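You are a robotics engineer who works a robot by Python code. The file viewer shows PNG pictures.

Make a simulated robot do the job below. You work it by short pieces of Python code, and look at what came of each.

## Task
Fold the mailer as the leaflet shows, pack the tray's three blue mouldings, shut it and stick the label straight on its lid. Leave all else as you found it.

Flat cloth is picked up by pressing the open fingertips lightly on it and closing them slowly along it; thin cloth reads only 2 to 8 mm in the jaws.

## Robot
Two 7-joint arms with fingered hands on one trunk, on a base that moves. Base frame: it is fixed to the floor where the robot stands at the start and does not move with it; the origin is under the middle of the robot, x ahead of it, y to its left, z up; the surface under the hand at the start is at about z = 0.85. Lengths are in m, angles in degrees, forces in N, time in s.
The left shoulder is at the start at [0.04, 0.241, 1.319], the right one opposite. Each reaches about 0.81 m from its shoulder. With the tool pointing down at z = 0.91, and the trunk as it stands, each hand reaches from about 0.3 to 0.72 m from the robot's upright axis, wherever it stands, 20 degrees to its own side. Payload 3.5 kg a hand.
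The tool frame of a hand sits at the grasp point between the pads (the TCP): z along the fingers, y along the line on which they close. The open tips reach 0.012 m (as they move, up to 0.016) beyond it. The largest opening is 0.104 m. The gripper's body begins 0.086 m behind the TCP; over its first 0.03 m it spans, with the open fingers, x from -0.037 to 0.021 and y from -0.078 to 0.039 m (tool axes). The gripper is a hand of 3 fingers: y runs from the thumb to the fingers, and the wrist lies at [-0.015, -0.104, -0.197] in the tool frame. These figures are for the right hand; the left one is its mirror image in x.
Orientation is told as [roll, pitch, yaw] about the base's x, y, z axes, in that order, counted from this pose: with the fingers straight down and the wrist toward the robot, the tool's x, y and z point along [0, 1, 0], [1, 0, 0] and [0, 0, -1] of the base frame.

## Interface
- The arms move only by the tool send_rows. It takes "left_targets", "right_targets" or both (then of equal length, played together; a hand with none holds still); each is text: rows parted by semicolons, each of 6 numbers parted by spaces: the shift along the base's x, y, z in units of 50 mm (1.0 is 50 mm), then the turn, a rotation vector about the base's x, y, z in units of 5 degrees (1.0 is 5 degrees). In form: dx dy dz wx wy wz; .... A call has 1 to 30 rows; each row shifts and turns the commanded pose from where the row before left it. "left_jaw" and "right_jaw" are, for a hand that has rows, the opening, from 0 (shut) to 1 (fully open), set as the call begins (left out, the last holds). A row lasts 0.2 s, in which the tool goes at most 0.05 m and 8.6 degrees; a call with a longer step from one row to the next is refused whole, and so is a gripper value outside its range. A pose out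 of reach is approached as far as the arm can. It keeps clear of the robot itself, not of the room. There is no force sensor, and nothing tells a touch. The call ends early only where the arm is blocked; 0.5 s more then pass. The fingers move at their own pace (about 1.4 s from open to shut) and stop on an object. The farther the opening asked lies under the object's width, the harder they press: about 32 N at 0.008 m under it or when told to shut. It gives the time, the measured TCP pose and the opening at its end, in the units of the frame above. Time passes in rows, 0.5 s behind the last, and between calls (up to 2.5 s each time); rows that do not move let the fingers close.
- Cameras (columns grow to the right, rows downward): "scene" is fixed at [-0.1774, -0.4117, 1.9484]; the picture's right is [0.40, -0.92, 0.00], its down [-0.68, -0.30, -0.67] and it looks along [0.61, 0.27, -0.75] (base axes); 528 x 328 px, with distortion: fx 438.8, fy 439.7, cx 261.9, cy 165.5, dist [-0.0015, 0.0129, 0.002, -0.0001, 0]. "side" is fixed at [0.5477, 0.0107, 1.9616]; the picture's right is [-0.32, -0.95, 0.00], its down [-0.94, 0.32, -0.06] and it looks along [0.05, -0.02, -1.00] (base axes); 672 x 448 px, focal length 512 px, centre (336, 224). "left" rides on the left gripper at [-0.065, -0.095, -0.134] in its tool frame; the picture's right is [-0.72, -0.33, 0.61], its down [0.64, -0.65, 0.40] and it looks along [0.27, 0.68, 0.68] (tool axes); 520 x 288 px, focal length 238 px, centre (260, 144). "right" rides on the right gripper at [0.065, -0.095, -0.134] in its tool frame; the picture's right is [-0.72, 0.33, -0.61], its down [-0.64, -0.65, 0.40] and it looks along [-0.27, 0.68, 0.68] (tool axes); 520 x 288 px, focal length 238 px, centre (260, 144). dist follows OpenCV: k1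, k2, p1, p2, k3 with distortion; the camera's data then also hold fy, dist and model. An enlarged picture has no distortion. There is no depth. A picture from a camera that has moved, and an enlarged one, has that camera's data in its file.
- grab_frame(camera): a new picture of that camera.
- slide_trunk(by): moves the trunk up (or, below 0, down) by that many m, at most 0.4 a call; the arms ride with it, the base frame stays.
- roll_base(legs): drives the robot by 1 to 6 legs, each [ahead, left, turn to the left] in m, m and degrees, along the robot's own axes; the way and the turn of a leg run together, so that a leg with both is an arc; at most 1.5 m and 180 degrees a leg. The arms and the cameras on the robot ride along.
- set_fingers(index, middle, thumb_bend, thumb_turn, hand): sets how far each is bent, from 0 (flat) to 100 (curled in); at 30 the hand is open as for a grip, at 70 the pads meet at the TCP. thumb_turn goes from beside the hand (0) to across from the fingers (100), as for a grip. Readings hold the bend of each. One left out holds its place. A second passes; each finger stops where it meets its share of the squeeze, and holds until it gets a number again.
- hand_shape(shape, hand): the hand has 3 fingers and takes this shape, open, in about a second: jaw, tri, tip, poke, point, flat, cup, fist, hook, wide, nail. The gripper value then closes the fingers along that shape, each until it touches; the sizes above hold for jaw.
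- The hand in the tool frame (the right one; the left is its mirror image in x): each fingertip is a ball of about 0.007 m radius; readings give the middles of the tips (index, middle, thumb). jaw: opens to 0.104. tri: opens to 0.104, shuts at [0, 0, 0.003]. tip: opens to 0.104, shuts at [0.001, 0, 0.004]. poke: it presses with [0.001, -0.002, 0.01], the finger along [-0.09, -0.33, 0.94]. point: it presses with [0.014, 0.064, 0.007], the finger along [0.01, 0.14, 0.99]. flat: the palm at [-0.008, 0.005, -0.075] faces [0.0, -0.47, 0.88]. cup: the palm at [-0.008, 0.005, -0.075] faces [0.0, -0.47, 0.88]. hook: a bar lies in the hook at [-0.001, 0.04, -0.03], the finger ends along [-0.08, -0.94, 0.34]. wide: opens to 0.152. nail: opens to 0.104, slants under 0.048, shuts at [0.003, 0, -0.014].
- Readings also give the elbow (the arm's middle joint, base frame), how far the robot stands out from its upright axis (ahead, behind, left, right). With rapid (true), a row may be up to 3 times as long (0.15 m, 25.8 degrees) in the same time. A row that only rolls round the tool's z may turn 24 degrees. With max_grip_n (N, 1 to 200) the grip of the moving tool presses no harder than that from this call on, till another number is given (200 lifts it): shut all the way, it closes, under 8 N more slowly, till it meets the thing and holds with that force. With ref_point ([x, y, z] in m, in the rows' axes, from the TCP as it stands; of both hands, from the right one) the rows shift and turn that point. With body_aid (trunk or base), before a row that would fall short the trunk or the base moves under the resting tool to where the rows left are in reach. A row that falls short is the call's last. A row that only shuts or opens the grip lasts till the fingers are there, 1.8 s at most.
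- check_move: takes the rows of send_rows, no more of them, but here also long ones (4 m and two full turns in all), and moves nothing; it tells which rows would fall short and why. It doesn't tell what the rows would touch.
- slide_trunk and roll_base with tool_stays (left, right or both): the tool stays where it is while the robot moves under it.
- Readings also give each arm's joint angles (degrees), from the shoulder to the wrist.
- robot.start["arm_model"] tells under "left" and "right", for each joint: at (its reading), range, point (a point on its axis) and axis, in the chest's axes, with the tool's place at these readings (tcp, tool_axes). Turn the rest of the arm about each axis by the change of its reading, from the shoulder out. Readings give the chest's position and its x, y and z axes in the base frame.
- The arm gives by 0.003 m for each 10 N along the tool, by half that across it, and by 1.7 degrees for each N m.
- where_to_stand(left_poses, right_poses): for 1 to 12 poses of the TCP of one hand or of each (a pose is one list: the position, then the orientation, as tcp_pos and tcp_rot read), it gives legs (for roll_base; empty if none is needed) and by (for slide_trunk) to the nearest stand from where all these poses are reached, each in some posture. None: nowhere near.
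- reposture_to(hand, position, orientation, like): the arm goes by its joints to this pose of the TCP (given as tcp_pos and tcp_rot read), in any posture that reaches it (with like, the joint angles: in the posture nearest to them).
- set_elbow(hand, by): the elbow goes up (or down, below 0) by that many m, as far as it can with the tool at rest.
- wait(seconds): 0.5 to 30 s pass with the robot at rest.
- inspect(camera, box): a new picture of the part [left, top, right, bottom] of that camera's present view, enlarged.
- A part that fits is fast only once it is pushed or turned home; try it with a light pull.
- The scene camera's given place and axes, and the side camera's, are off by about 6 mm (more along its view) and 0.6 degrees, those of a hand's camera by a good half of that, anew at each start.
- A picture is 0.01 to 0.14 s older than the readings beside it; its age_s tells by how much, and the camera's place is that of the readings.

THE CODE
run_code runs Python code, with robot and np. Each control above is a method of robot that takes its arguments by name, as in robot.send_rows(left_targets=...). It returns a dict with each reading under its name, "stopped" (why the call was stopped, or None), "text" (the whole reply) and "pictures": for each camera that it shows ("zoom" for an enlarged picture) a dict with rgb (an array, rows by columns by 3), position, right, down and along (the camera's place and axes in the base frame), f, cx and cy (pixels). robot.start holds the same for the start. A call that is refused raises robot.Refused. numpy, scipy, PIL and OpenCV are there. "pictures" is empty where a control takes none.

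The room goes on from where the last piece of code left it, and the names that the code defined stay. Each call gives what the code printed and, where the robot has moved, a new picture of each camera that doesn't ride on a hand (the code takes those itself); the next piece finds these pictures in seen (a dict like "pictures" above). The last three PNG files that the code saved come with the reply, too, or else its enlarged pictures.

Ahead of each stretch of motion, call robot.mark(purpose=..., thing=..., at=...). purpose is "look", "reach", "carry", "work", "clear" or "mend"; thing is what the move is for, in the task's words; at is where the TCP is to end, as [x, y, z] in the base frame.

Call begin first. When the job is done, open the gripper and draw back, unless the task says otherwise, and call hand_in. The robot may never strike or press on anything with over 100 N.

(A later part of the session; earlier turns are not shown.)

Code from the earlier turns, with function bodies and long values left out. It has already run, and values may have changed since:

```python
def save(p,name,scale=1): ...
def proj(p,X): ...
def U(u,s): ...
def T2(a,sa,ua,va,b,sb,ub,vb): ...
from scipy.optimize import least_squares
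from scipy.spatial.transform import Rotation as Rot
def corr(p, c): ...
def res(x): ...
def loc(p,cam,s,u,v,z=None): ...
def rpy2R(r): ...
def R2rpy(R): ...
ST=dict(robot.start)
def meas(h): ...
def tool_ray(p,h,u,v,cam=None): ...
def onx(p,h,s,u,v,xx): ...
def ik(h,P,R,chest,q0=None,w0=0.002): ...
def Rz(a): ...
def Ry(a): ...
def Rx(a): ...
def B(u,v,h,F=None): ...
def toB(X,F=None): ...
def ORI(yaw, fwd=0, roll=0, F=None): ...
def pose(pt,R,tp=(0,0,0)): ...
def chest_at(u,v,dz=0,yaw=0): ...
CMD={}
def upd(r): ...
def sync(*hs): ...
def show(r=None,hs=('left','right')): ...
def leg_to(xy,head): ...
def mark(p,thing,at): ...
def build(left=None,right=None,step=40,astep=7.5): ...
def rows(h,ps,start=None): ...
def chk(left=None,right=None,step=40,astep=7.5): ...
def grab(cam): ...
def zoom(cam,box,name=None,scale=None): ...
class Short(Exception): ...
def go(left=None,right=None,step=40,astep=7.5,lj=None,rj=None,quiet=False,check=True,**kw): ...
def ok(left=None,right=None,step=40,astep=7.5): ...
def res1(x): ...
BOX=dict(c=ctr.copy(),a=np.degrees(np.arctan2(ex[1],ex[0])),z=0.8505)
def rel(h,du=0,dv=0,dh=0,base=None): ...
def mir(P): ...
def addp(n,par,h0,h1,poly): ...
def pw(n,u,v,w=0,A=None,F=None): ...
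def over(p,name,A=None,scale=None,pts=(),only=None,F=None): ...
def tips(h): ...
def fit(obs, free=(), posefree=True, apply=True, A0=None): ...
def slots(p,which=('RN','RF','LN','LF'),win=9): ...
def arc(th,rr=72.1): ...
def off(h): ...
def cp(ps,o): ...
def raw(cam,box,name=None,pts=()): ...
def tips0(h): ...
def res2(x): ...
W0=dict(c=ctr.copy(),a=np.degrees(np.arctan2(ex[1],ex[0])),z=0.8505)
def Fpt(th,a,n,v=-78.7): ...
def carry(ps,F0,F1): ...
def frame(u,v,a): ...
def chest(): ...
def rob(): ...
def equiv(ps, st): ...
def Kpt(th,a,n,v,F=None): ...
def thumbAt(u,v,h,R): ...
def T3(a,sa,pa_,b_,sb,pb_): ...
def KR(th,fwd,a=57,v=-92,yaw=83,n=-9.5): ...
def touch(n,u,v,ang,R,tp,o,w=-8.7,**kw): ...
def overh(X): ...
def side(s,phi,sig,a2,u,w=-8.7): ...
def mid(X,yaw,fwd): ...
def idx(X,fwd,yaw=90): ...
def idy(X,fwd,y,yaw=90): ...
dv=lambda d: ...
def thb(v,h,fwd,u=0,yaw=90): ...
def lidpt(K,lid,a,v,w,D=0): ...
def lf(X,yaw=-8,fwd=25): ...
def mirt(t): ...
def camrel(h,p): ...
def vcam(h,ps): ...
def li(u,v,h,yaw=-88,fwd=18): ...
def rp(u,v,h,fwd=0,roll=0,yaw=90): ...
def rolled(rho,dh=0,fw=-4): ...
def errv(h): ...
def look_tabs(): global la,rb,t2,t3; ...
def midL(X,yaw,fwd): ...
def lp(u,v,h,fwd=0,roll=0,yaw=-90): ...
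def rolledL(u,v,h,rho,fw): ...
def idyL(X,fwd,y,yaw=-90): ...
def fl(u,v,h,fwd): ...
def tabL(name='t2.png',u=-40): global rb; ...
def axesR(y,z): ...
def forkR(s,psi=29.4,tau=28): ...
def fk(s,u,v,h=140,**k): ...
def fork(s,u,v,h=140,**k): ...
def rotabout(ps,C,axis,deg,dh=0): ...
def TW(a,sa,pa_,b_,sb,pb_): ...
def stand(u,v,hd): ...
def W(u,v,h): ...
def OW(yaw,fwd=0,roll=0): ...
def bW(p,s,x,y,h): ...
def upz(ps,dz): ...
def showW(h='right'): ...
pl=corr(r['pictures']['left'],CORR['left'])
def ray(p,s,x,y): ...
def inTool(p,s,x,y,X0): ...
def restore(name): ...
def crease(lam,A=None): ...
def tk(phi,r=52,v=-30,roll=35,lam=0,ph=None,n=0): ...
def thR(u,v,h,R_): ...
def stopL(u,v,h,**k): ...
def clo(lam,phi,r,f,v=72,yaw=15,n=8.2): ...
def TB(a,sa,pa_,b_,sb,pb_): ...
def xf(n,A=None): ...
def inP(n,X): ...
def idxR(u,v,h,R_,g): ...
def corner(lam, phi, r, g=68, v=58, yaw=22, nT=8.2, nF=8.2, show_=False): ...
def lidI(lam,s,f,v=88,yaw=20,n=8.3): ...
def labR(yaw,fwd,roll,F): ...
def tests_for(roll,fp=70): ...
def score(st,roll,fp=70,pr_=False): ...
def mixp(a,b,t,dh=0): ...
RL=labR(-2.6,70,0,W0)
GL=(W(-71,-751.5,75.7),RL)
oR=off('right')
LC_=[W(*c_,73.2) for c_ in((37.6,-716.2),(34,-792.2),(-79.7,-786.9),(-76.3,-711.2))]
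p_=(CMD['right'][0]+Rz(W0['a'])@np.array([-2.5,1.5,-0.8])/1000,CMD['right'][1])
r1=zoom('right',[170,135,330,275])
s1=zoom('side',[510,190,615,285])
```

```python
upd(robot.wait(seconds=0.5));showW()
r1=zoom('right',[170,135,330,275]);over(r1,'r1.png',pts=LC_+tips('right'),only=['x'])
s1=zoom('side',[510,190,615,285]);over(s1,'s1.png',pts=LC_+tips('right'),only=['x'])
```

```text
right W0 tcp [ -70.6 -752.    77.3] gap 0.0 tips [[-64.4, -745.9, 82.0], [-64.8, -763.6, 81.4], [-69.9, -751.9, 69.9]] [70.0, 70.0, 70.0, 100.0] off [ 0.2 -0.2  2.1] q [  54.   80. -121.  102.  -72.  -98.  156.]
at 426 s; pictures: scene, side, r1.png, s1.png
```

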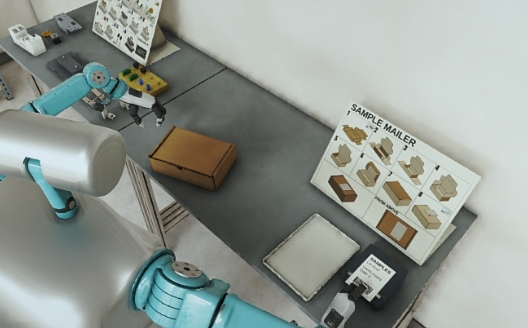

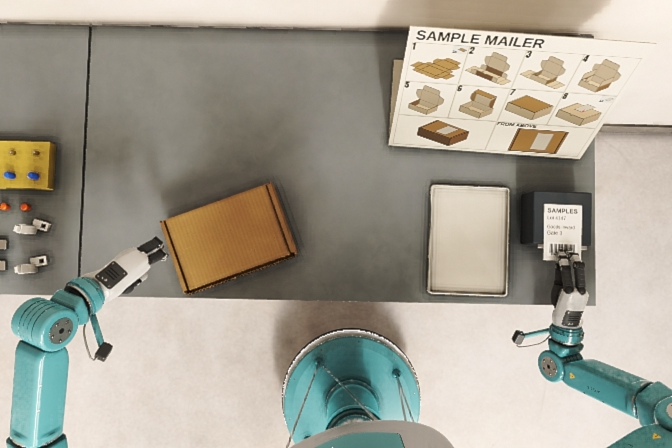

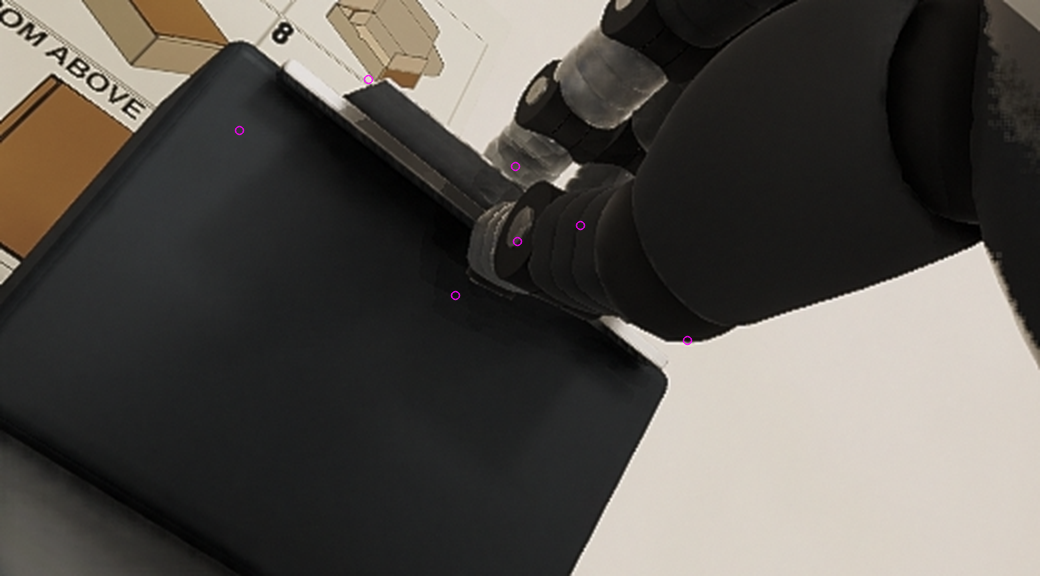

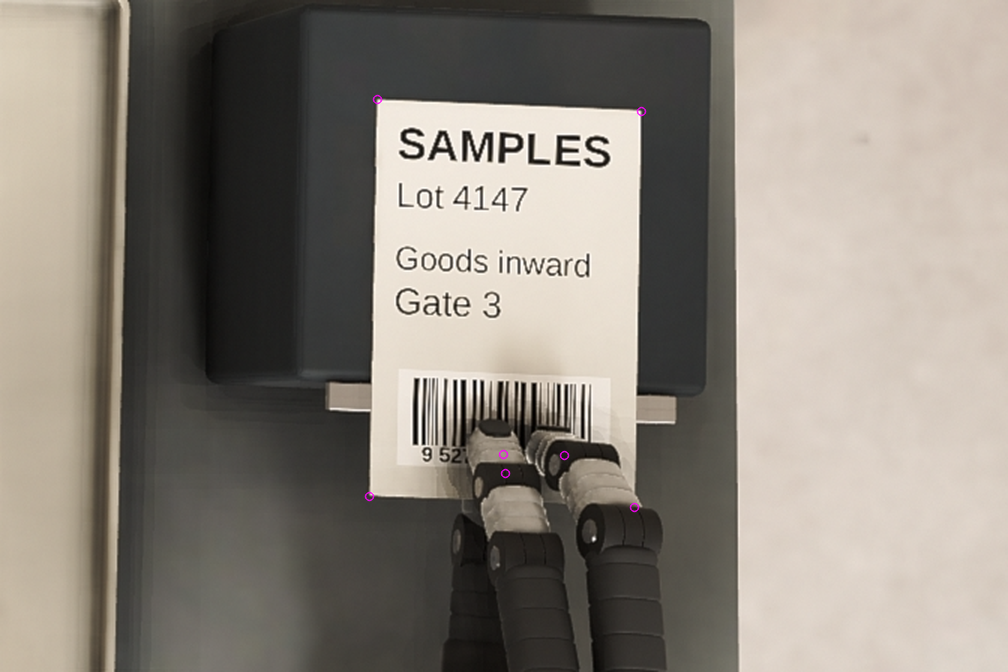

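```python
def relW(h,du=0,dv=0,dh=0,R_=None):
    b=CMD[h];return (b[0]+Rz(W0['a'])@np.array([du,dv,dh])/1000,b[1] if R_ is None else R_)
mark('carry','label',B(-47,-20.5,90))
go(None,[relW('right',-2,0,13)],step=4,quiet=True,check=False);showW()
r1=zoom('right',[130,110,330,275]);over(r1,'r1.png',pts=LC_+tips('right'),only=['x'])
s1=zoom('side',[510,190,615,285]);over(s1,'s1.png',pts=LC_+tips('right'),only=['x'])
td=zoom('scene',[325,235,415,325],'td.png')
```

```text
right W0 tcp [ -72.6 -750.5   89.4] gap 0.0 tips [[-67.4, -744.5, 93.3], [-67.2, -762.8, 92.3], [-72.2, -749.9, 84.3]] [71.0, 70.0, 70.0, 100.0] off [0.6 1.3 1.2] q [  55.   82. -121.  105.  -73.  -97.  154.]
at 427 s; pictures: scene, side, r1.png, s1.png, td.png
```

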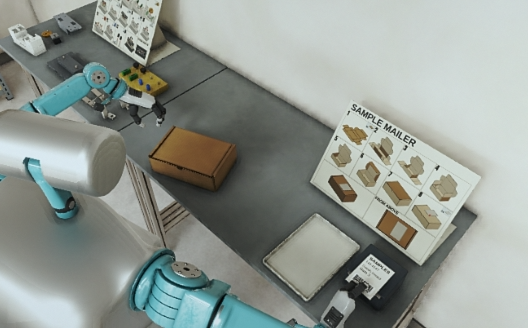

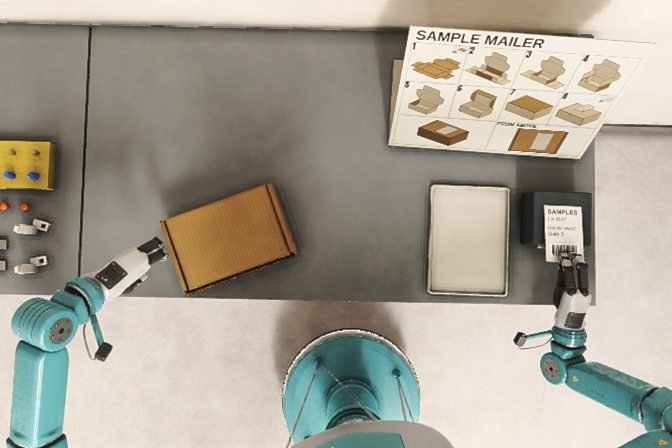

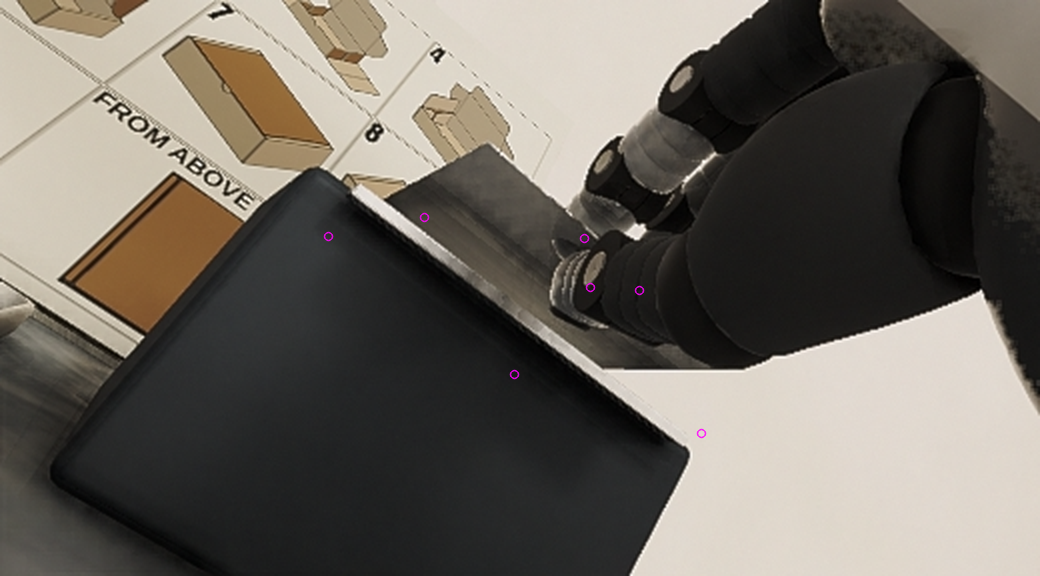

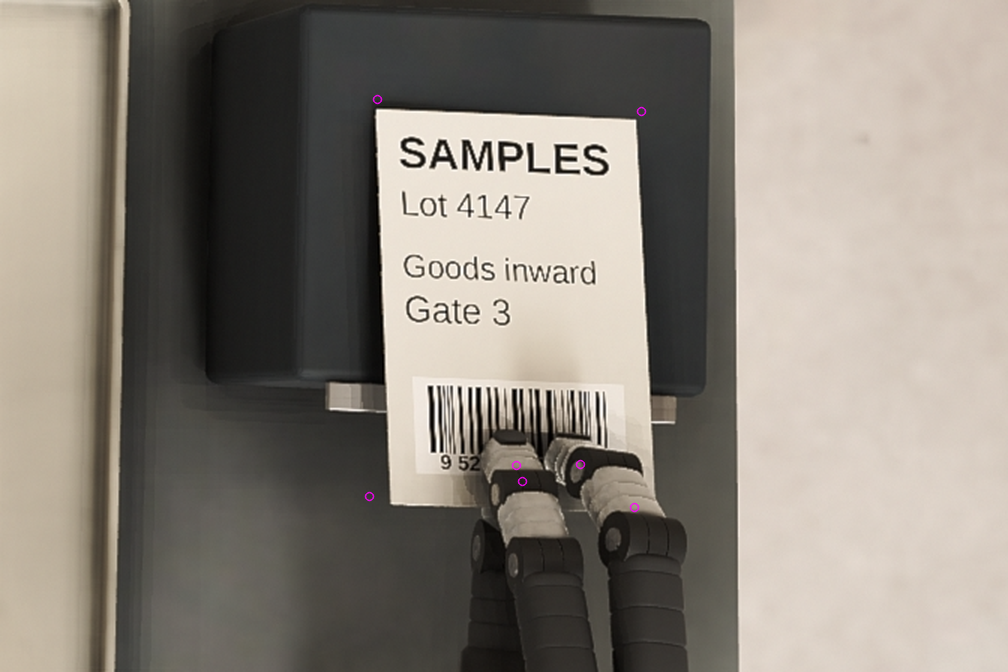

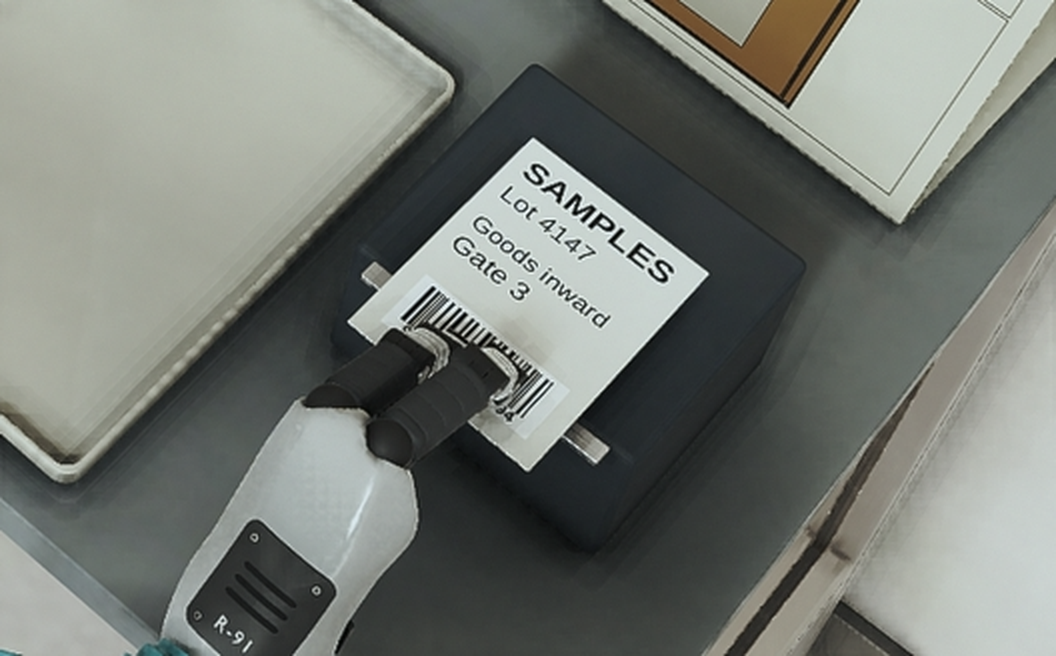

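```python
go(None,[relW('right',-2,0,25),relW('right',-3,8,60)],step=[10,18],quiet=True);showW()
r1=grab('right');save(r1,'r1.png',2)
s1=zoom('side',[520,190,630,290],'s1.png')
td=zoom('scene',[320,225,420,325],'td.png')
```

```text
right W0 tcp [ -77.2 -747.   147.5] gap 0.0 tips [[-71.0, -743.1, 151.5], [-71.6, -759.3, 150.4], [-75.3, -746.5, 142.9]] [70.0, 71.0, 70.0, 100.0] off [-2.2 -2.6 -0.7] q [  58.   94. -116.  118.  -76.  -88.  150.]
at 428 s; pictures: scene, side, r1.png, s1.png, td.png
```

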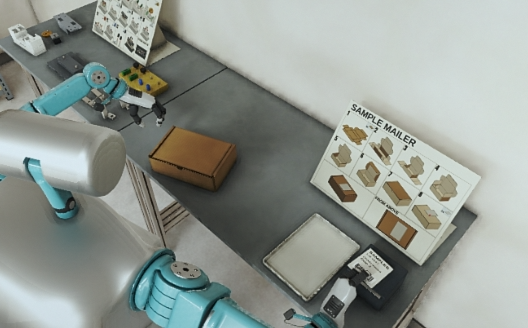

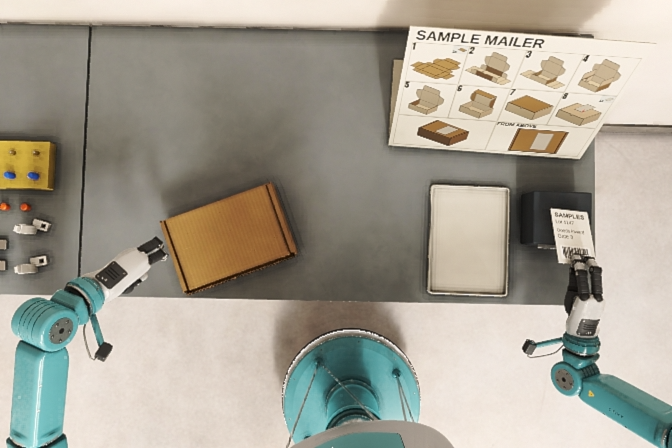

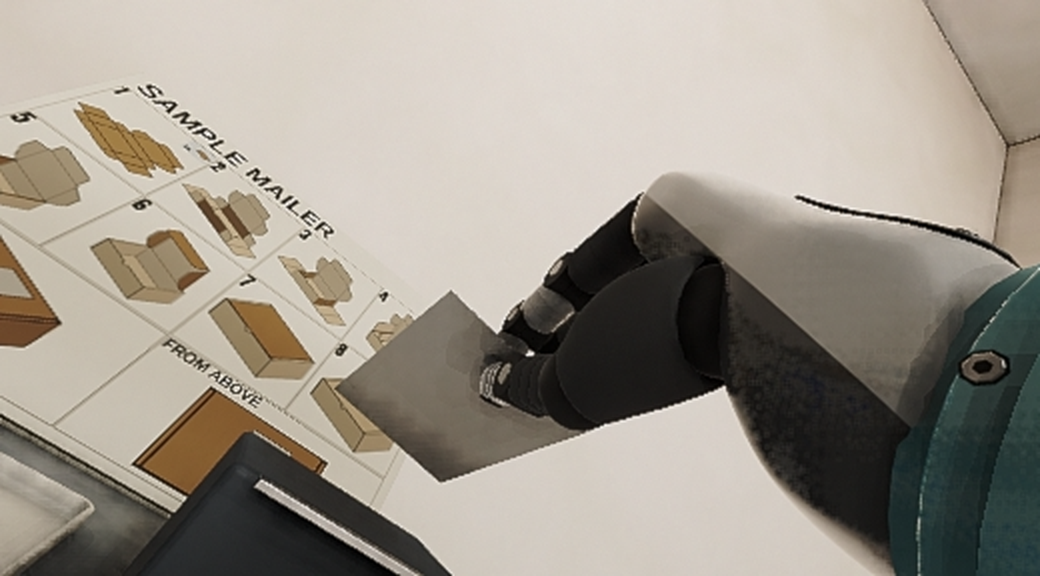

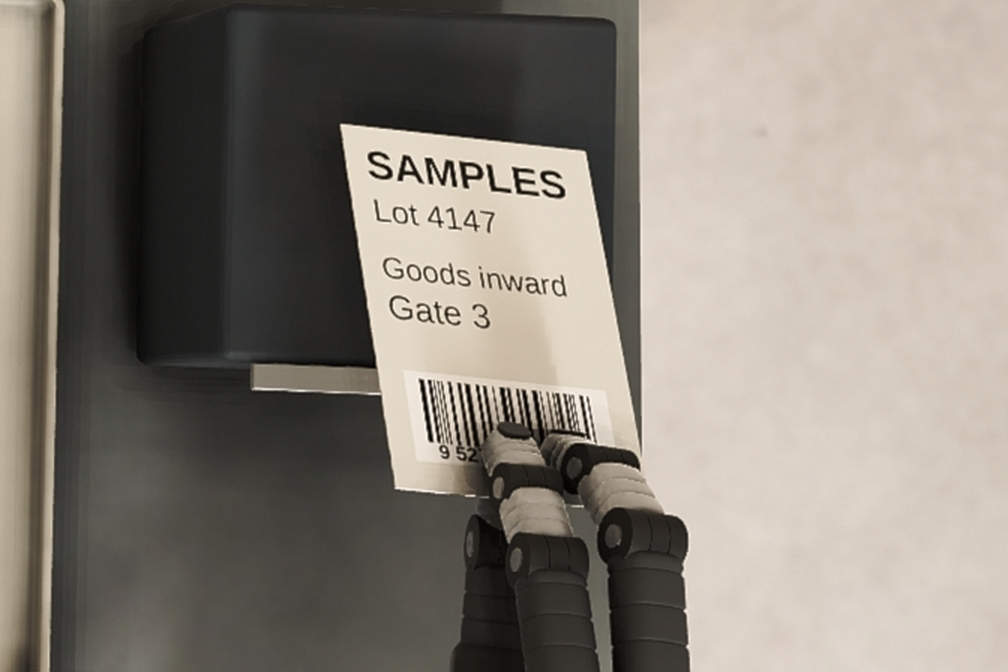

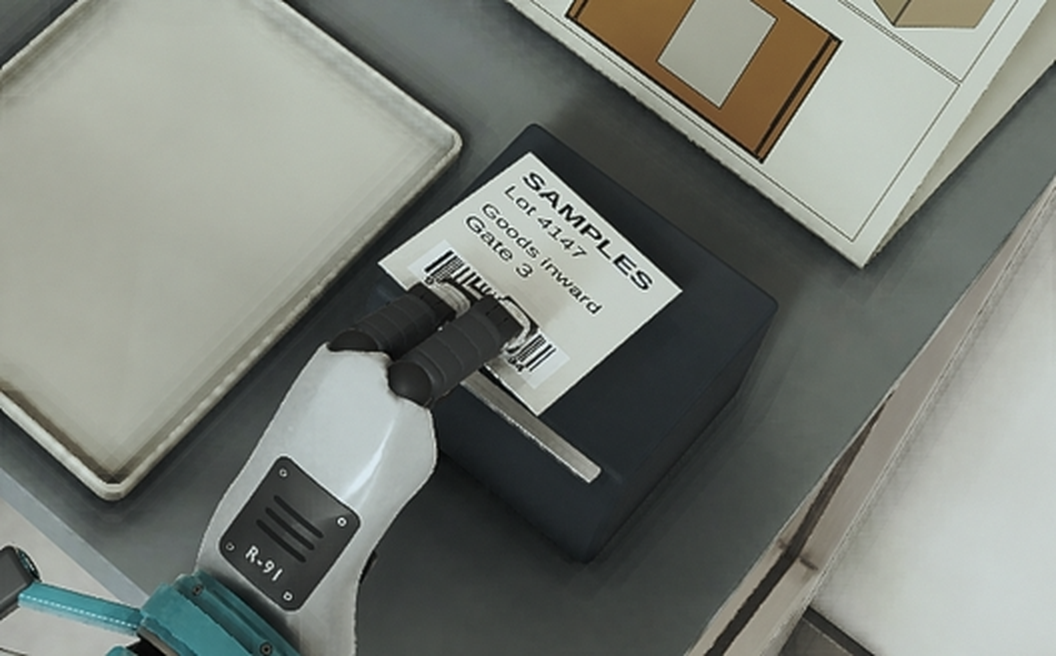

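```python
LCn=dict(FL=(57,38),FR=(57,-38),NL=(-57,38),NR=(-57,-38))
def fitlab(obs,x0,F=None):
    F=F or BOX
    def un(x): return B(*x[:3],F),Rz(F['a'])@Rot.from_euler('ZYX',x[3:],degrees=True).as_matrix()
    def f(x):
        c_,R_=un(x);r=[]
        for p,s,px,py,n in obs:
            X=c_+R_@np.r_[LCn[n],0]/1000;d=(X-p['position'])@p['along'];r+=list((proj(p,X)-[U(px,s),U(py,s)])*d/p['f']*1000)
        return r
    s=least_squares(f,x0);print('label centre',np.round(s.x[:3],1),'yaw pitch roll',np.round(s.x[3:],2),'res',np.round(s.fun,1));return un(s.x)
obsL=[(s1,1.5,340,124,'FL'),(s1,1.5,586,151,'FR'),(s1,1.5,395,489,'NL'),(td,2,529,153,'FL'),(td,2,682,290,'FR'),(td,2,378,263,'NL'),(td,2,537,416,'NR')]
cL,RLb=fitlab(obsL,[-30,-747,130,0,20,0],W0)
P,R=meas('right');LT=(R.T@(cL-P),R.T@RLb);print('in tool',np.round(LT[0]*1000,1),np.round(LT[1],3))
c2,R2_=fitlab([(r1,2,337,388,'FL'),(r1,2,441,482,'FR'),(r1,2,451,290,'NL'),(r1,2,590,430,'NR')][:3]+obsL,[-30,-747,130,0,20,0],W0)
z0=zoom('side',[150,170,310,305],'z0.png');sc=zoom('scene',[140,118,245,198],'s2.png')
```

```text
label centre [ -31.2 -746.6  129.7] yaw pitch roll [-3.26 22.34  6.34] res [ 0.   0.1 -0.2  0.1 -0.2  0.2  0.2 -0.2  0.1  0.2 -0.1  0.   0.3 -0.1]
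in tool [ 2.5 -1.1 49.2] [[-0.01   0.993 -0.117]
 [-0.043  0.116  0.992]
 [ 0.999  0.015  0.041]]
label centre [ -32.1 -746.9  131.8] yaw pitch roll [-3.34 22.07  6.61] res [-2.5 -0.5 -1.1  0.2 -1.  -0.2  1.5  0.6  1.2  0.8  0.9  1.1  0.7 -0.9  0.4 -0.1 -0.1 -0.3  0.2 -0. ]
at 428 s; pictures: z0.png, s2.png
```

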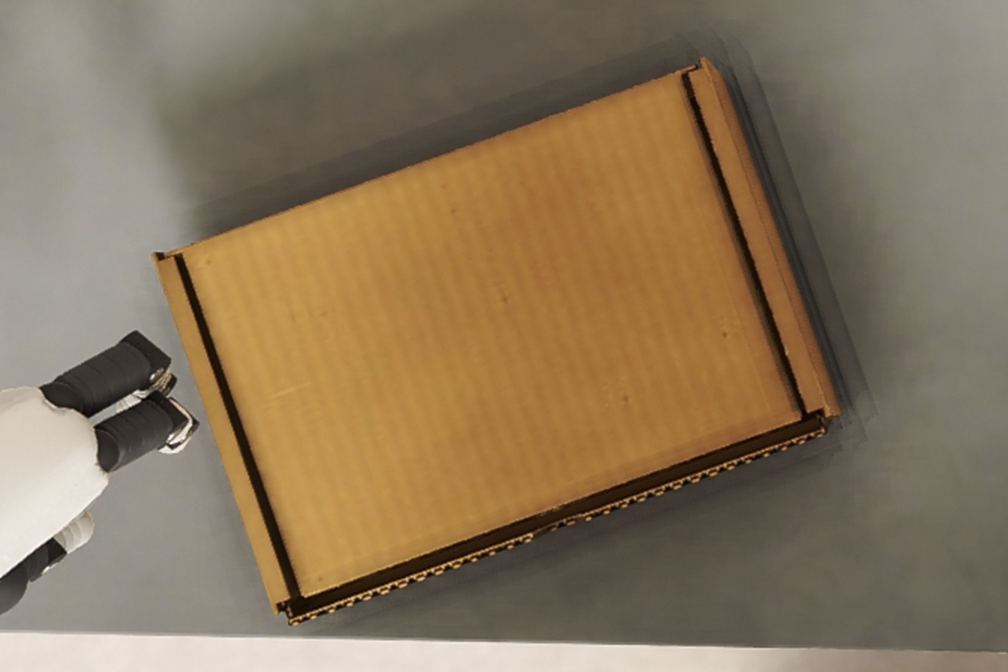

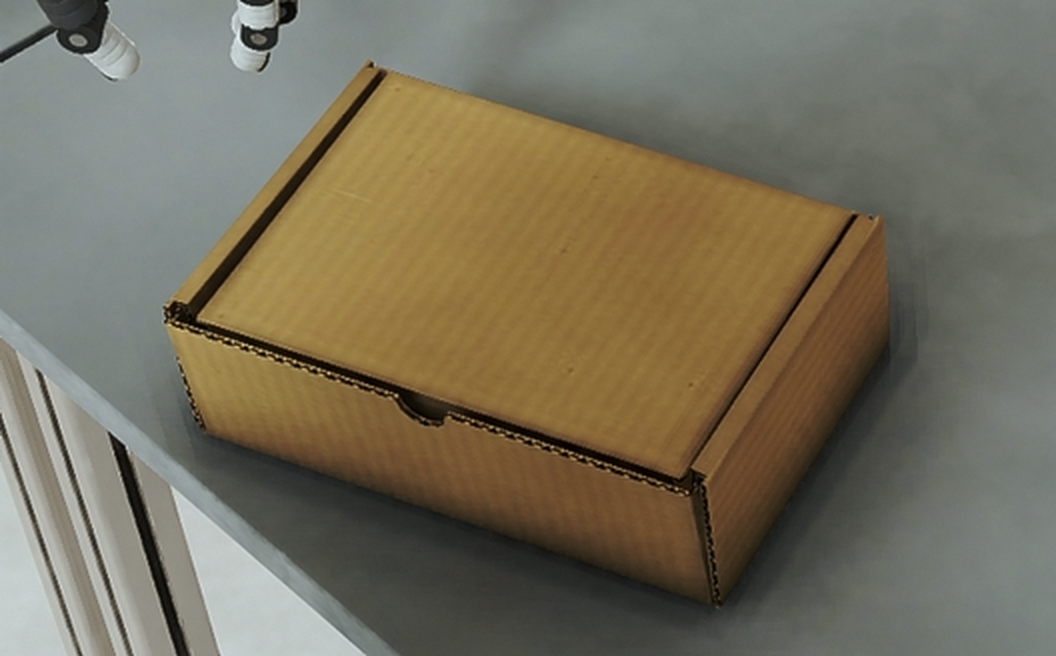

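```python
obs=[(z0,1.5,183,254,'lid',149,106.8,-1),(z0,1.5,683,73,'lid',149,-106.8,-1),(z0,1.5,802,418,'lid',298,-106.8,-1),(z0,1.5,301,597,'lid',298,106.8,-1),(z0,1.5,155,255,'OL',77.5,190.8,-.6),(z0,1.5,704,59,'OR',77.5,-190.8,-.6),(z0,1.5,290,623,'F',-148.6,114.7,0),(z0,1.5,826,430,'F',-148.6,-114.7,0),
(sc,2,386,72,'lid',149,106.8,-1),(sc,2,853,214,'lid',149,-106.8,-1),(sc,2,684,480,'lid',298,-106.8,-1),(sc,2,196,318,'lid',298,106.8,-1),(sc,2,171,321,'F',-148.6,114.7,0),(sc,2,691,490,'F',-148.6,-114.7,0),(sc,2,718,605,'OR',-77.5,-117.6,0),(sc,2,880,218,'OR',77.5,-190.8,0),(sc,2,370,63,'OL',77.5,190.8,0)]
fit(obs,('lid','F','K','OL','OR'))
LID=np.array([T3(z0,1.5,a_,sc,2,b_)[0] for a_,b_ in(((183,254),(386,72)),((683,73),(853,214)),((802,418),(684,480)),((301,597),(196,318)))]);print(LID,LID.mean(0))
print('edge dirs',np.degrees(np.arctan2(LID[0,0]-LID[1,0],LID[0,1]-LID[1,1])),np.degrees(np.arctan2(LID[3,0]-LID[2,0],LID[3,1]-LID[2,1])),np.degrees(np.arctan2(LID[0,1]-LID[3,1],LID[0,0]-LID[3,0])),np.degrees(np.arctan2(LID[1,1]-LID[2,1],LID[1,0]-LID[2,0])))
print('lid top',np.round(pl('lid',149+17.5,0,-1.2),1),np.round(pl('lid',298-17.5,0,-1.2),1))
def handFor(far,yaw,pitch,roll,F=None):
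    F=F or BOX;Rl=Rz(F['a'])@Rot.from_euler('ZYX',[yaw,pitch,roll],degrees=True).as_matrix();c_=B(*far,F)-Rl@np.array([0.057,0,0])
    Rh=Rl@LT[1].T;return (c_-Rh@LT[0],Rh)
HOV=handFor((56.5,-20.5,85),0,21,0)
Cw=[handFor((45,-660,112),-1,22,4,W0),handFor((60,-450,112),8,22,2,W0),handFor((45,-120,108),-2,21,0),handFor((56.5,-25,95),0,21,0),HOV]
LP=(B(42,-18,120),ORI(-68,12))
print(ok([None,None,None,(B(20,70,140),ORI(-64,9))],Cw,45,7));q=ST['right_joint angles']
for p_ in Cw:
    q,e,el=ik('right',*p_,chest(),q);wr=p_[0]+p_[1]@np.array([-.015,-.104,-.197]);print(np.round(q),round(e,1),round(np.linalg.norm(wr[:2]-np.array(ST['robot x, y, heading'][:2]))*1000),'tcp',np.round(toB(p_[0])),'cam',np.round(toB(vcam('right',p_)['position'])),'thumbbase',np.round(toB(p_[0]+p_[1]@np.array([0,-.078,-.1]))),'elbow',np.round(toB(el,W0)))
for p_ in (LP,(B(42,-18,85),ORI(-68,12)),(B(42,-45,85),ORI(-64,12))): q,e,el=ik('left',*p_,chest(),ST['left_joint angles']);print(np.round(q),round(e,1),np.round(toB(vcam('left',p_)['position'])))
```

```text
pose [-28.  -71.6] 19.62 {'lid': 90.0, 'F': 85.9, 'K': 91.5, 'OL': 89.9, 'OR': 89.5} res mm [ 0.2 -0.7 -1.9  1.  -0.3  0.3  1.7  0.2 -0.2  0.  -0.  -0.1  0.3 -0.6 -0.4 -0.5  1.5  0.7 -0.7 -0.3 -0.9 -0.9  0.6  0.2 -0.8 -0.1  0.   1.   0.1  1.1  0.1 -0.5  0.3 -0.1]
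[[  73.5  107.1   76.3]
 [  74.5 -108.3   74.9]
 [ -74.1 -107.2   69. ]
 [ -73.5  108.5   69.3]] [ 0.1    0.025 72.375]
edge dirs -0.26599520838254037 0.15937588800521907 -0.5456575934157227 -0.42411982722748615
lid top [57.   0.  74.4] [-56.9   0.   71.3]
['every row is in reach']
[  60.   84. -114.  123.  -73.  -88.  135.] 0.0 441 tcp [-222. -547.  151.] cam [-356. -434.  101.] thumbbase [-337. -509.  111.] elbow [-353. -850.  328.]
[  63.   56. -110.  124.  -65.  -90.  112.] 0.0 359 tcp [-141. -369.  151.] cam [-292. -282.   99.] thumbbase [-261. -352.  111.] elbow [-256. -767.  258.]
[  63.   14. -103.   96.  -56.  -86.  101.] 0.0 328 tcp [ -54. -120.  145.] cam [-218.  -63.   89.] thumbbase [-174. -126.  104.] elbow [-203. -560.  201.]
[  61.   -3. -103.   78.  -55.  -83.  103.] 0.0 336 tcp [-43. -28. 132.] cam [-208.   23.   76.] thumbbase [-162.  -39.   91.] elbow [-227. -477.  191.]
[  60.   -4. -103.   75.  -56.  -83.  105.] 0.0 336 tcp [-43. -24. 122.] cam [-208.   28.   66.] thumbbase [-162.  -34.   81.] elbow [-233. -471.  187.]
[ 68.  31. -51.  69.  88. -60. -39.] 0.0 [-62.  72. 236.]
[ 65.  30. -51.  66.  88. -57. -43.] 0.0 [-62.  72. 201.]
[ 65.  28. -53.  69.  82. -54. -34.] 0.0 [-68.  37. 201.]
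at 428 s; pictures: scene, side
```

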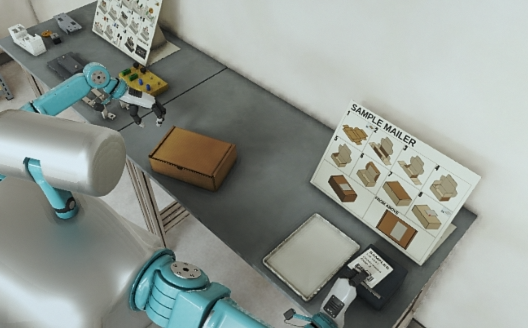

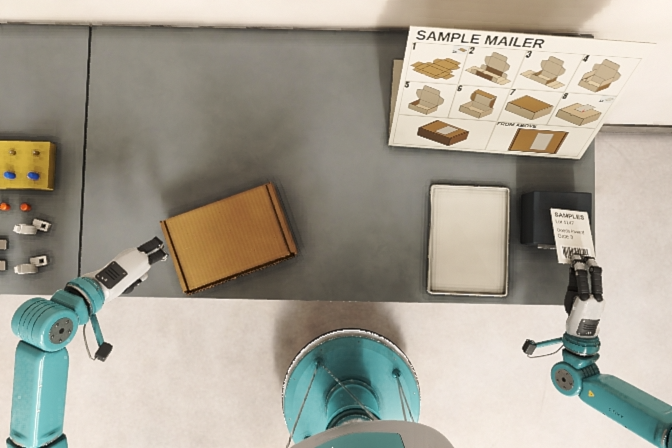

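```python
mark('carry','label',HOV[0])
go([None,None,(B(10,105,140),ORI(-63,8)),(B(30,70,130),ORI(-66,11)),None],Cw,step=[35,45,42,25,10],astep=7,lj=0,check=False)
z0=zoom('side',[170,175,305,295],'z0.png');sc=zoom('scene',[140,112,245,198],'s2.png')
la=grab('left');save(la,'l.png',2)
```

```text
left tcp [ 30.3  67.9 129.3] gap 0.0  err(meas-cmd) [ 0.3 -2.1 -0.7] mm 0.2 deg q [ 64  42 -47  75  92 -64 -42]
    tips [[25.2, 63.4, 125.3], [41.9, 71.2, 128.0], [31.9, 68.4, 128.2]] [71.0, 72.0, 75.0, 100.0]
right tcp [-44.4 -23.  122.2] gap 0.0  err(meas-cmd) [-1.5  0.6 -0.2] mm 0.1 deg q [ 57  -3 -99  75 -60 -80 103]
    tips [[-39.9, -19.0, 126.7], [-38.5, -33.1, 126.3], [-42.5, -25.0, 116.4]] [70.0, 71.0, 70.0, 100.0]
at 435 s; pictures: scene, side, z0.png, s2.png, l.png
```

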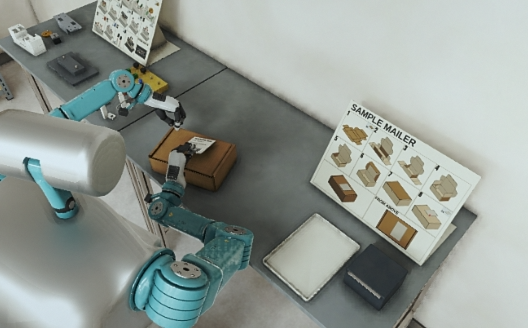

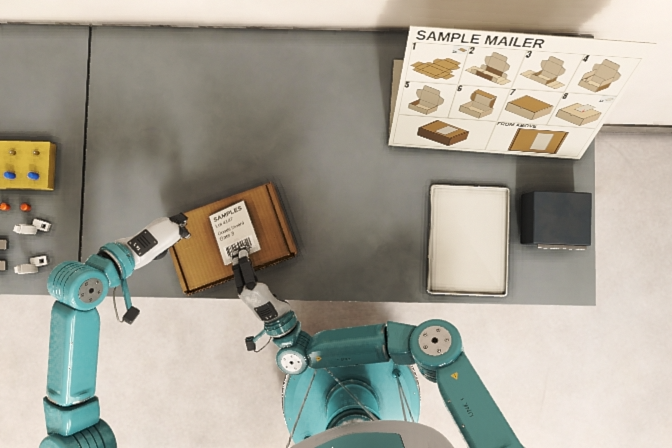

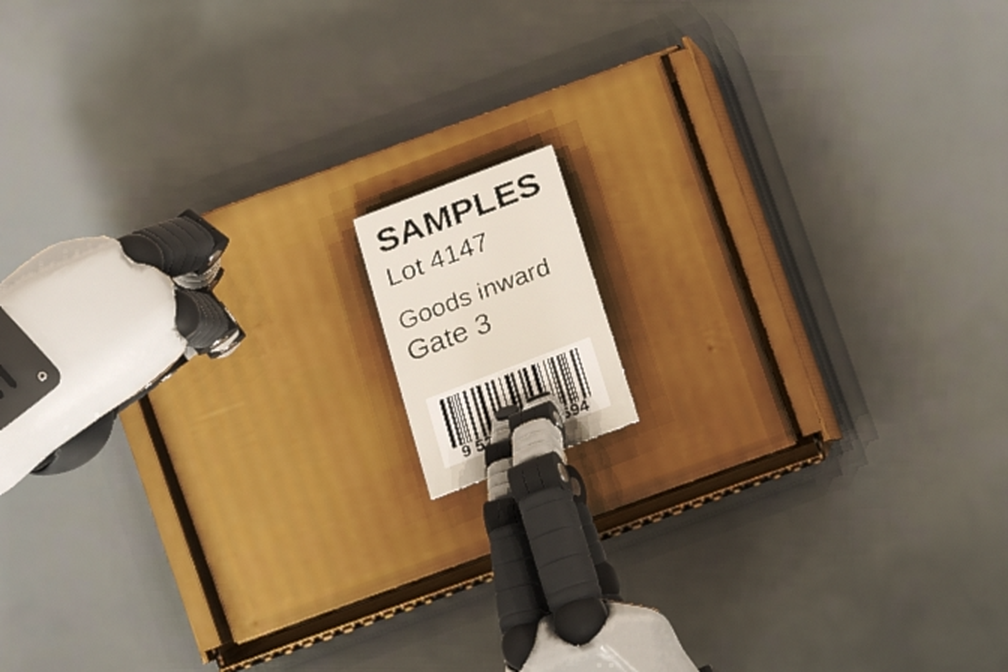

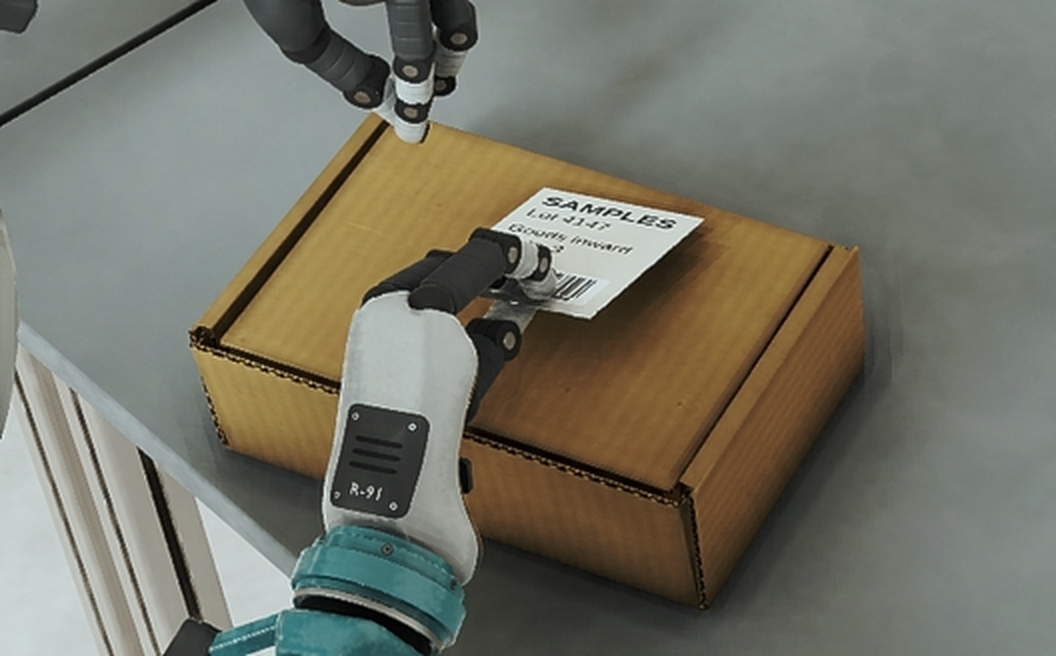

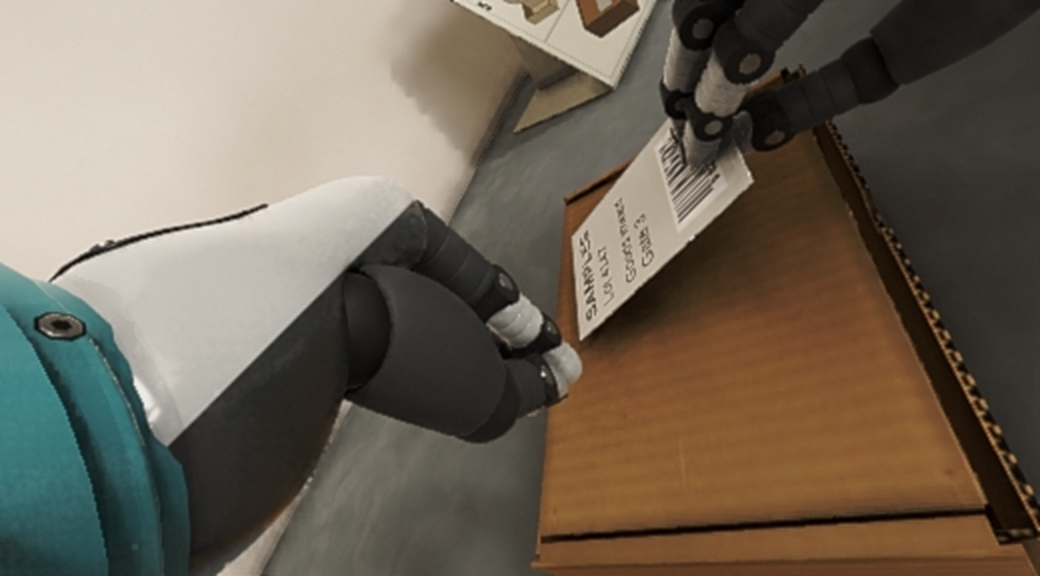

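```python
obsL=[(z0,1.5,354,218,'FL'),(z0,1.5,552,145,'FR'),(z0,1.5,430,499,'NL'),(z0,1.5,639,421,'NR'),(sc,2,543,187,'FL'),(sc,2,706,218,'FR'),(sc,2,591,319,'NR')]
cL,RLb=fitlab(obsL,[3,-20,105,0,21,0])
far=toB(cL+RLb@np.array([0.057,0,0]));print('far edge',np.round(far,1))
P,R=meas('right');LT2=(R.T@(cL-P),R.T@RLb);print(np.round(LT2[0]*1000,1),np.round(LT[0]*1000,1),np.round(np.degrees(Rot.from_matrix(LT[1].T@LT2[1]).as_rotvec()),2))
print('lid now',[T3(z0,1.5,a_,sc,2,b_) for a_,b_ in(((661,57),(828,246)),((796,443),(674,490)),((234,642),(221,342)))])
```

```text
label centre [  1.5 -23.5 107.2] yaw pitch roll [ 1.87 21.93 -1.99] res [-1.   2.8 -1.9 -0.1  0.6  1.6 -0.8 -0.8  3.5 -1.5  1.7  1.6 -0.5 -0.3]
far edge [ 54.3 -21.8  85.9]
[-1.3  0.2 48.2] [ 2.5 -1.1 49.2] [-2.56  1.    1.76]
lid now [(array([  73.9, -107.3,   74.5]), 1.0), (array([ -74.1, -107.2,   70.4]), 1.3), (array([-73. , 108.3,  68.8]), 0.5)]
at 435 s; pictures: none, as the robot has not moved
```

```python
for n,a_,b_ in (('FL',(354,218),(543,187)),('FR',(552,145),(706,218)),('NR',(639,421),(591,319))): print(n,T3(z0,1.5,a_,sc,2,b_))
for n,a_,b_ in (('FL',(354,218),(581,339)),('FR',(552,145),(572,236)),('NL',(430,499),(754,181))): print(n,'left cam',T3(z0,1.5,a_,la,2,b_))
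z1=zoom('side',[200,192,272,272]);over(z1,'z1.png',pts=[cL+RLb@np.r_[LCn[n],0]/1000 for n in LCn],only=['x'])
s1=zoom('scene',[180,125,230,165]);over(s1,'s1.png',pts=[cL+RLb@np.r_[LCn[n],0]/1000 for n in LCn],only=['x'])
rb=grab('right');over(rb,'r.png',pts=[cL+RLb@np.r_[LCn[n],0]/1000 for n in LCn],only=['x'])
```

```text
FL (array([54.1, 17.9, 80.7]), 6.3)
FR (array([ 53.9, -60.9,  91.8]), 2.7)
NR (array([-50.5, -64. , 130.5]), 0.5)
FL left cam (array([55. , 15. , 78.2]), 2.2)
FR left cam (array([ 57.3, -60.4,  84.4]), 3.4)
NL left cam (array([-52.5,  13.2, 124.2]), 2.6)
at 438 s; pictures: z1.png, s1.png, r.png
```

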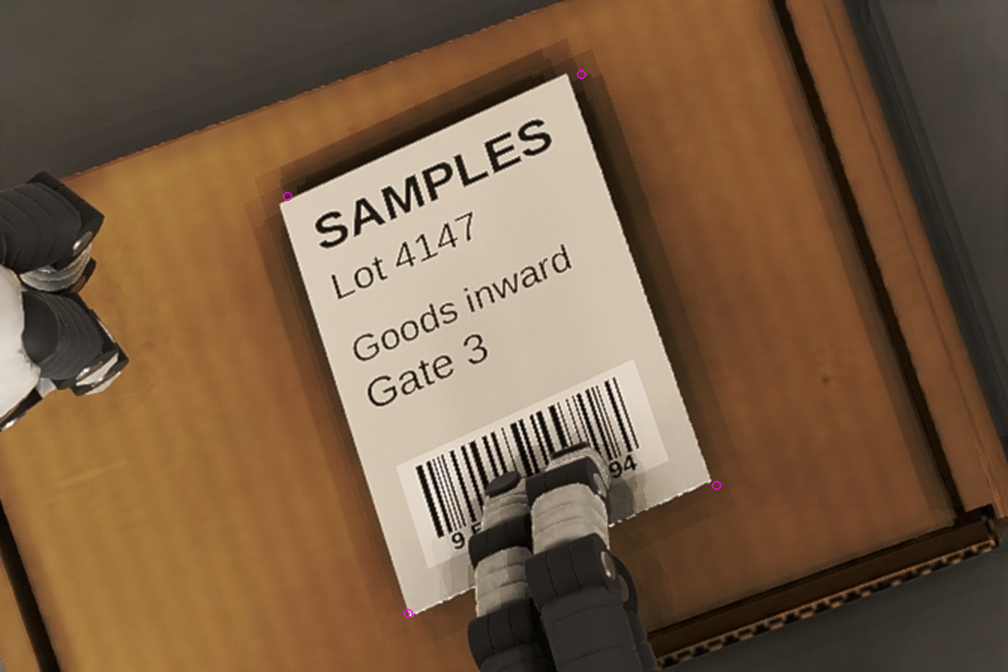

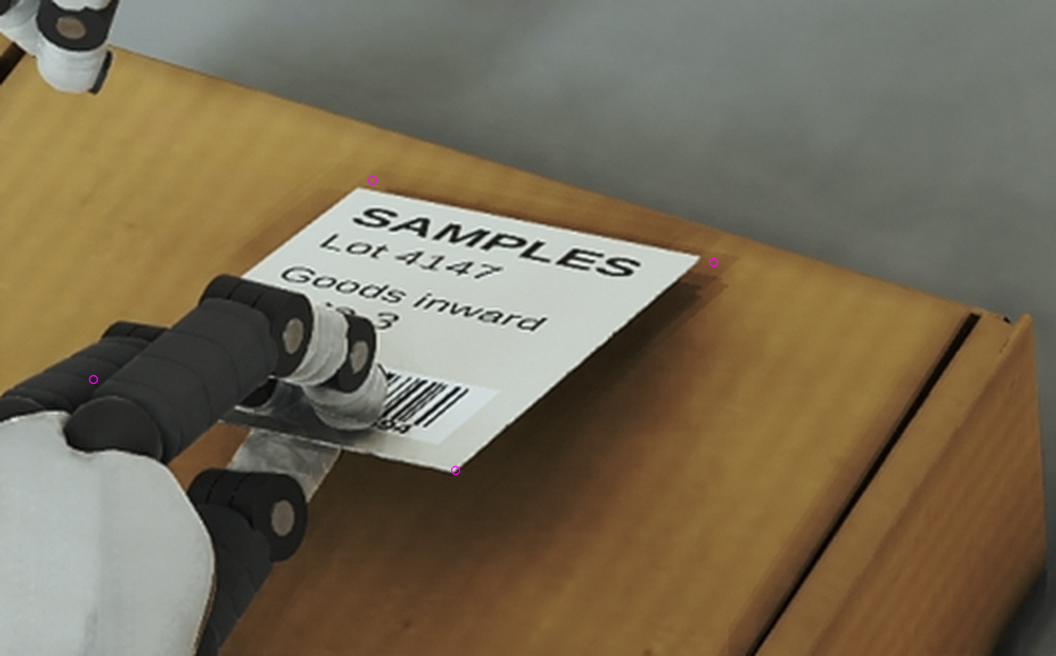

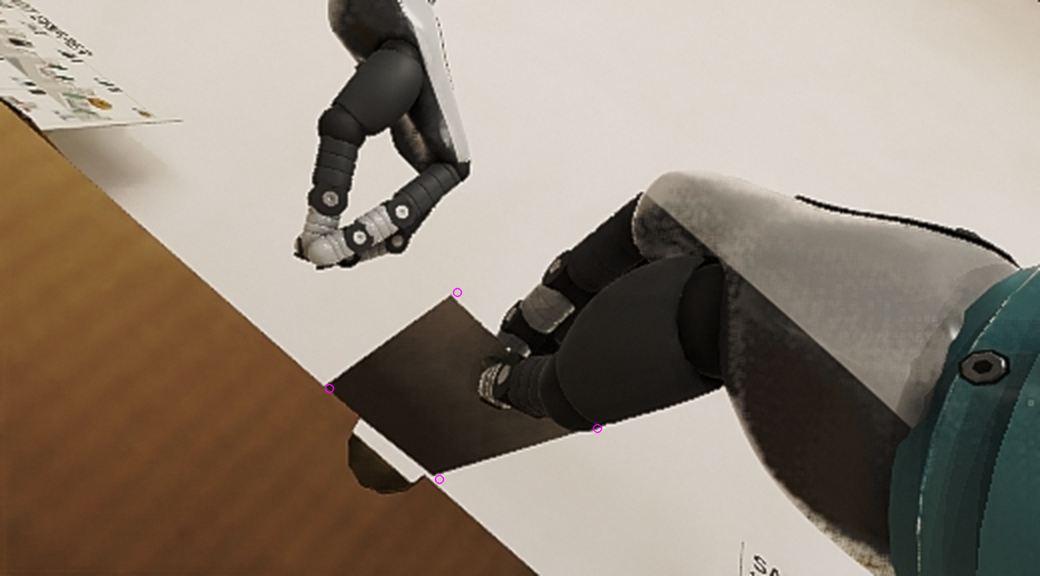

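```python
from scipy.ndimage import map_coordinates,gaussian_filter
def whiteness(p):
    im=p['rgb'].astype(float);return gaussian_filter(im.min(2),0.8)
def labpose(x): return B(*x[:3]),Rz(BOX['a'])@Rot.from_euler('ZYX',x[3:],degrees=True).as_matrix()
def edgefit(pics,x0,rng=(14,8,4),flat=None,verbose=True):
    x=np.array(x0,float);Wm=[whiteness(p) for p in pics]
    E=[((57,t),(1,0)) for t in np.linspace(-34,34,14)]+[((t,s*38),(0,s)) for s in(1,-1) for t in np.linspace(-53,53,18)]+[((-57,t),(-1,0)) for t in np.linspace(-35,35,14)]
    for R_px in rng:
        c_,Rl=labpose(x);M=[]
        for p,w in zip(pics,Wm):
            for (a,b),(na,nb) in E:
                X=c_+Rl@np.array([a,b,0])/1000;q0=proj(p,X);tq=proj(p,X+Rl@np.array([-nb,na,0])/1000)-q0;n=np.array([tq[1],-tq[0]]);n/=np.linalg.norm(n)
                if n@(proj(p,X+Rl@np.array([na,nb,0])/1000)-q0)<0: n=-n
                ts=np.arange(-R_px-3,R_px+3.01,0.25);v=map_coordinates(w,[q0[1]+ts*n[1],q0[0]+ts*n[0]],order=1,mode='nearest');g=-np.gradient(v);k=12+np.argmax(g[12:-12])
                if v[k-10]>140 and v[k+10]<95: M.append((p,np.array([a,b,0])/1000,q0+ts[k]*n,n,(X-p['position'])@p['along']/p['f']*1000))
        def f(x):
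            c_,Rl=labpose(x);r=[(proj(p,c_+Rl@L)-q)@n*s for p,L,q,n,s in M]
            if flat is not None: r+=list((x[[2,4,5]]-flat)*5)
            return np.array(r)
        s=least_squares(f,x,loss='soft_l1',f_scale=0.3);x=s.x
    c_,Rl=labpose(x)
    if verbose: print('n',len(M),'rms',round(float(np.sqrt(np.mean(s.fun**2))),2),'pose',np.round(x,2),'corners',{n:np.round(toB(c_+Rl@np.r_[LCn[n],0]/1000),1).tolist() for n in LCn})
    return x
xa=edgefit([z1,s1],[1.5,-22,106,3,22,-4])
z2=zoom('side',[200,192,272,272]);s2=zoom('scene',[180,125,230,165])
xb=edgefit([z2,s2],xa)
c_,Rl=labpose(xb);over(z2,'z1.png',pts=[c_+Rl@np.r_[LCn[n],0]/1000 for n in LCn],only=['x']);over(s2,'s1.png',pts=[c_+Rl@np.r_[LCn[n],0]/1000 for n in LCn],only=['x'])
```

```text
n 97 rms 0.08 pose [  1.92 -21.5  104.87   3.12  21.44  -3.05] corners {'FL': [52.1, 19.2, 82.2], 'FR': [57.7, -56.5, 85.9], 'NL': [-53.9, 13.5, 123.8], 'NR': [-48.3, -62.2, 127.6]}
n 97 rms 0.08 pose [  1.82 -19.87 104.98   4.04  21.42  -2.24] corners {'FL': [51.5, 21.7, 82.8], 'FR': [58.0, -54.0, 85.5], 'NL': [-54.3, 14.2, 124.4], 'NR': [-47.9, -61.4, 127.2]}
at 440 s; pictures: z1.png, s1.png
```

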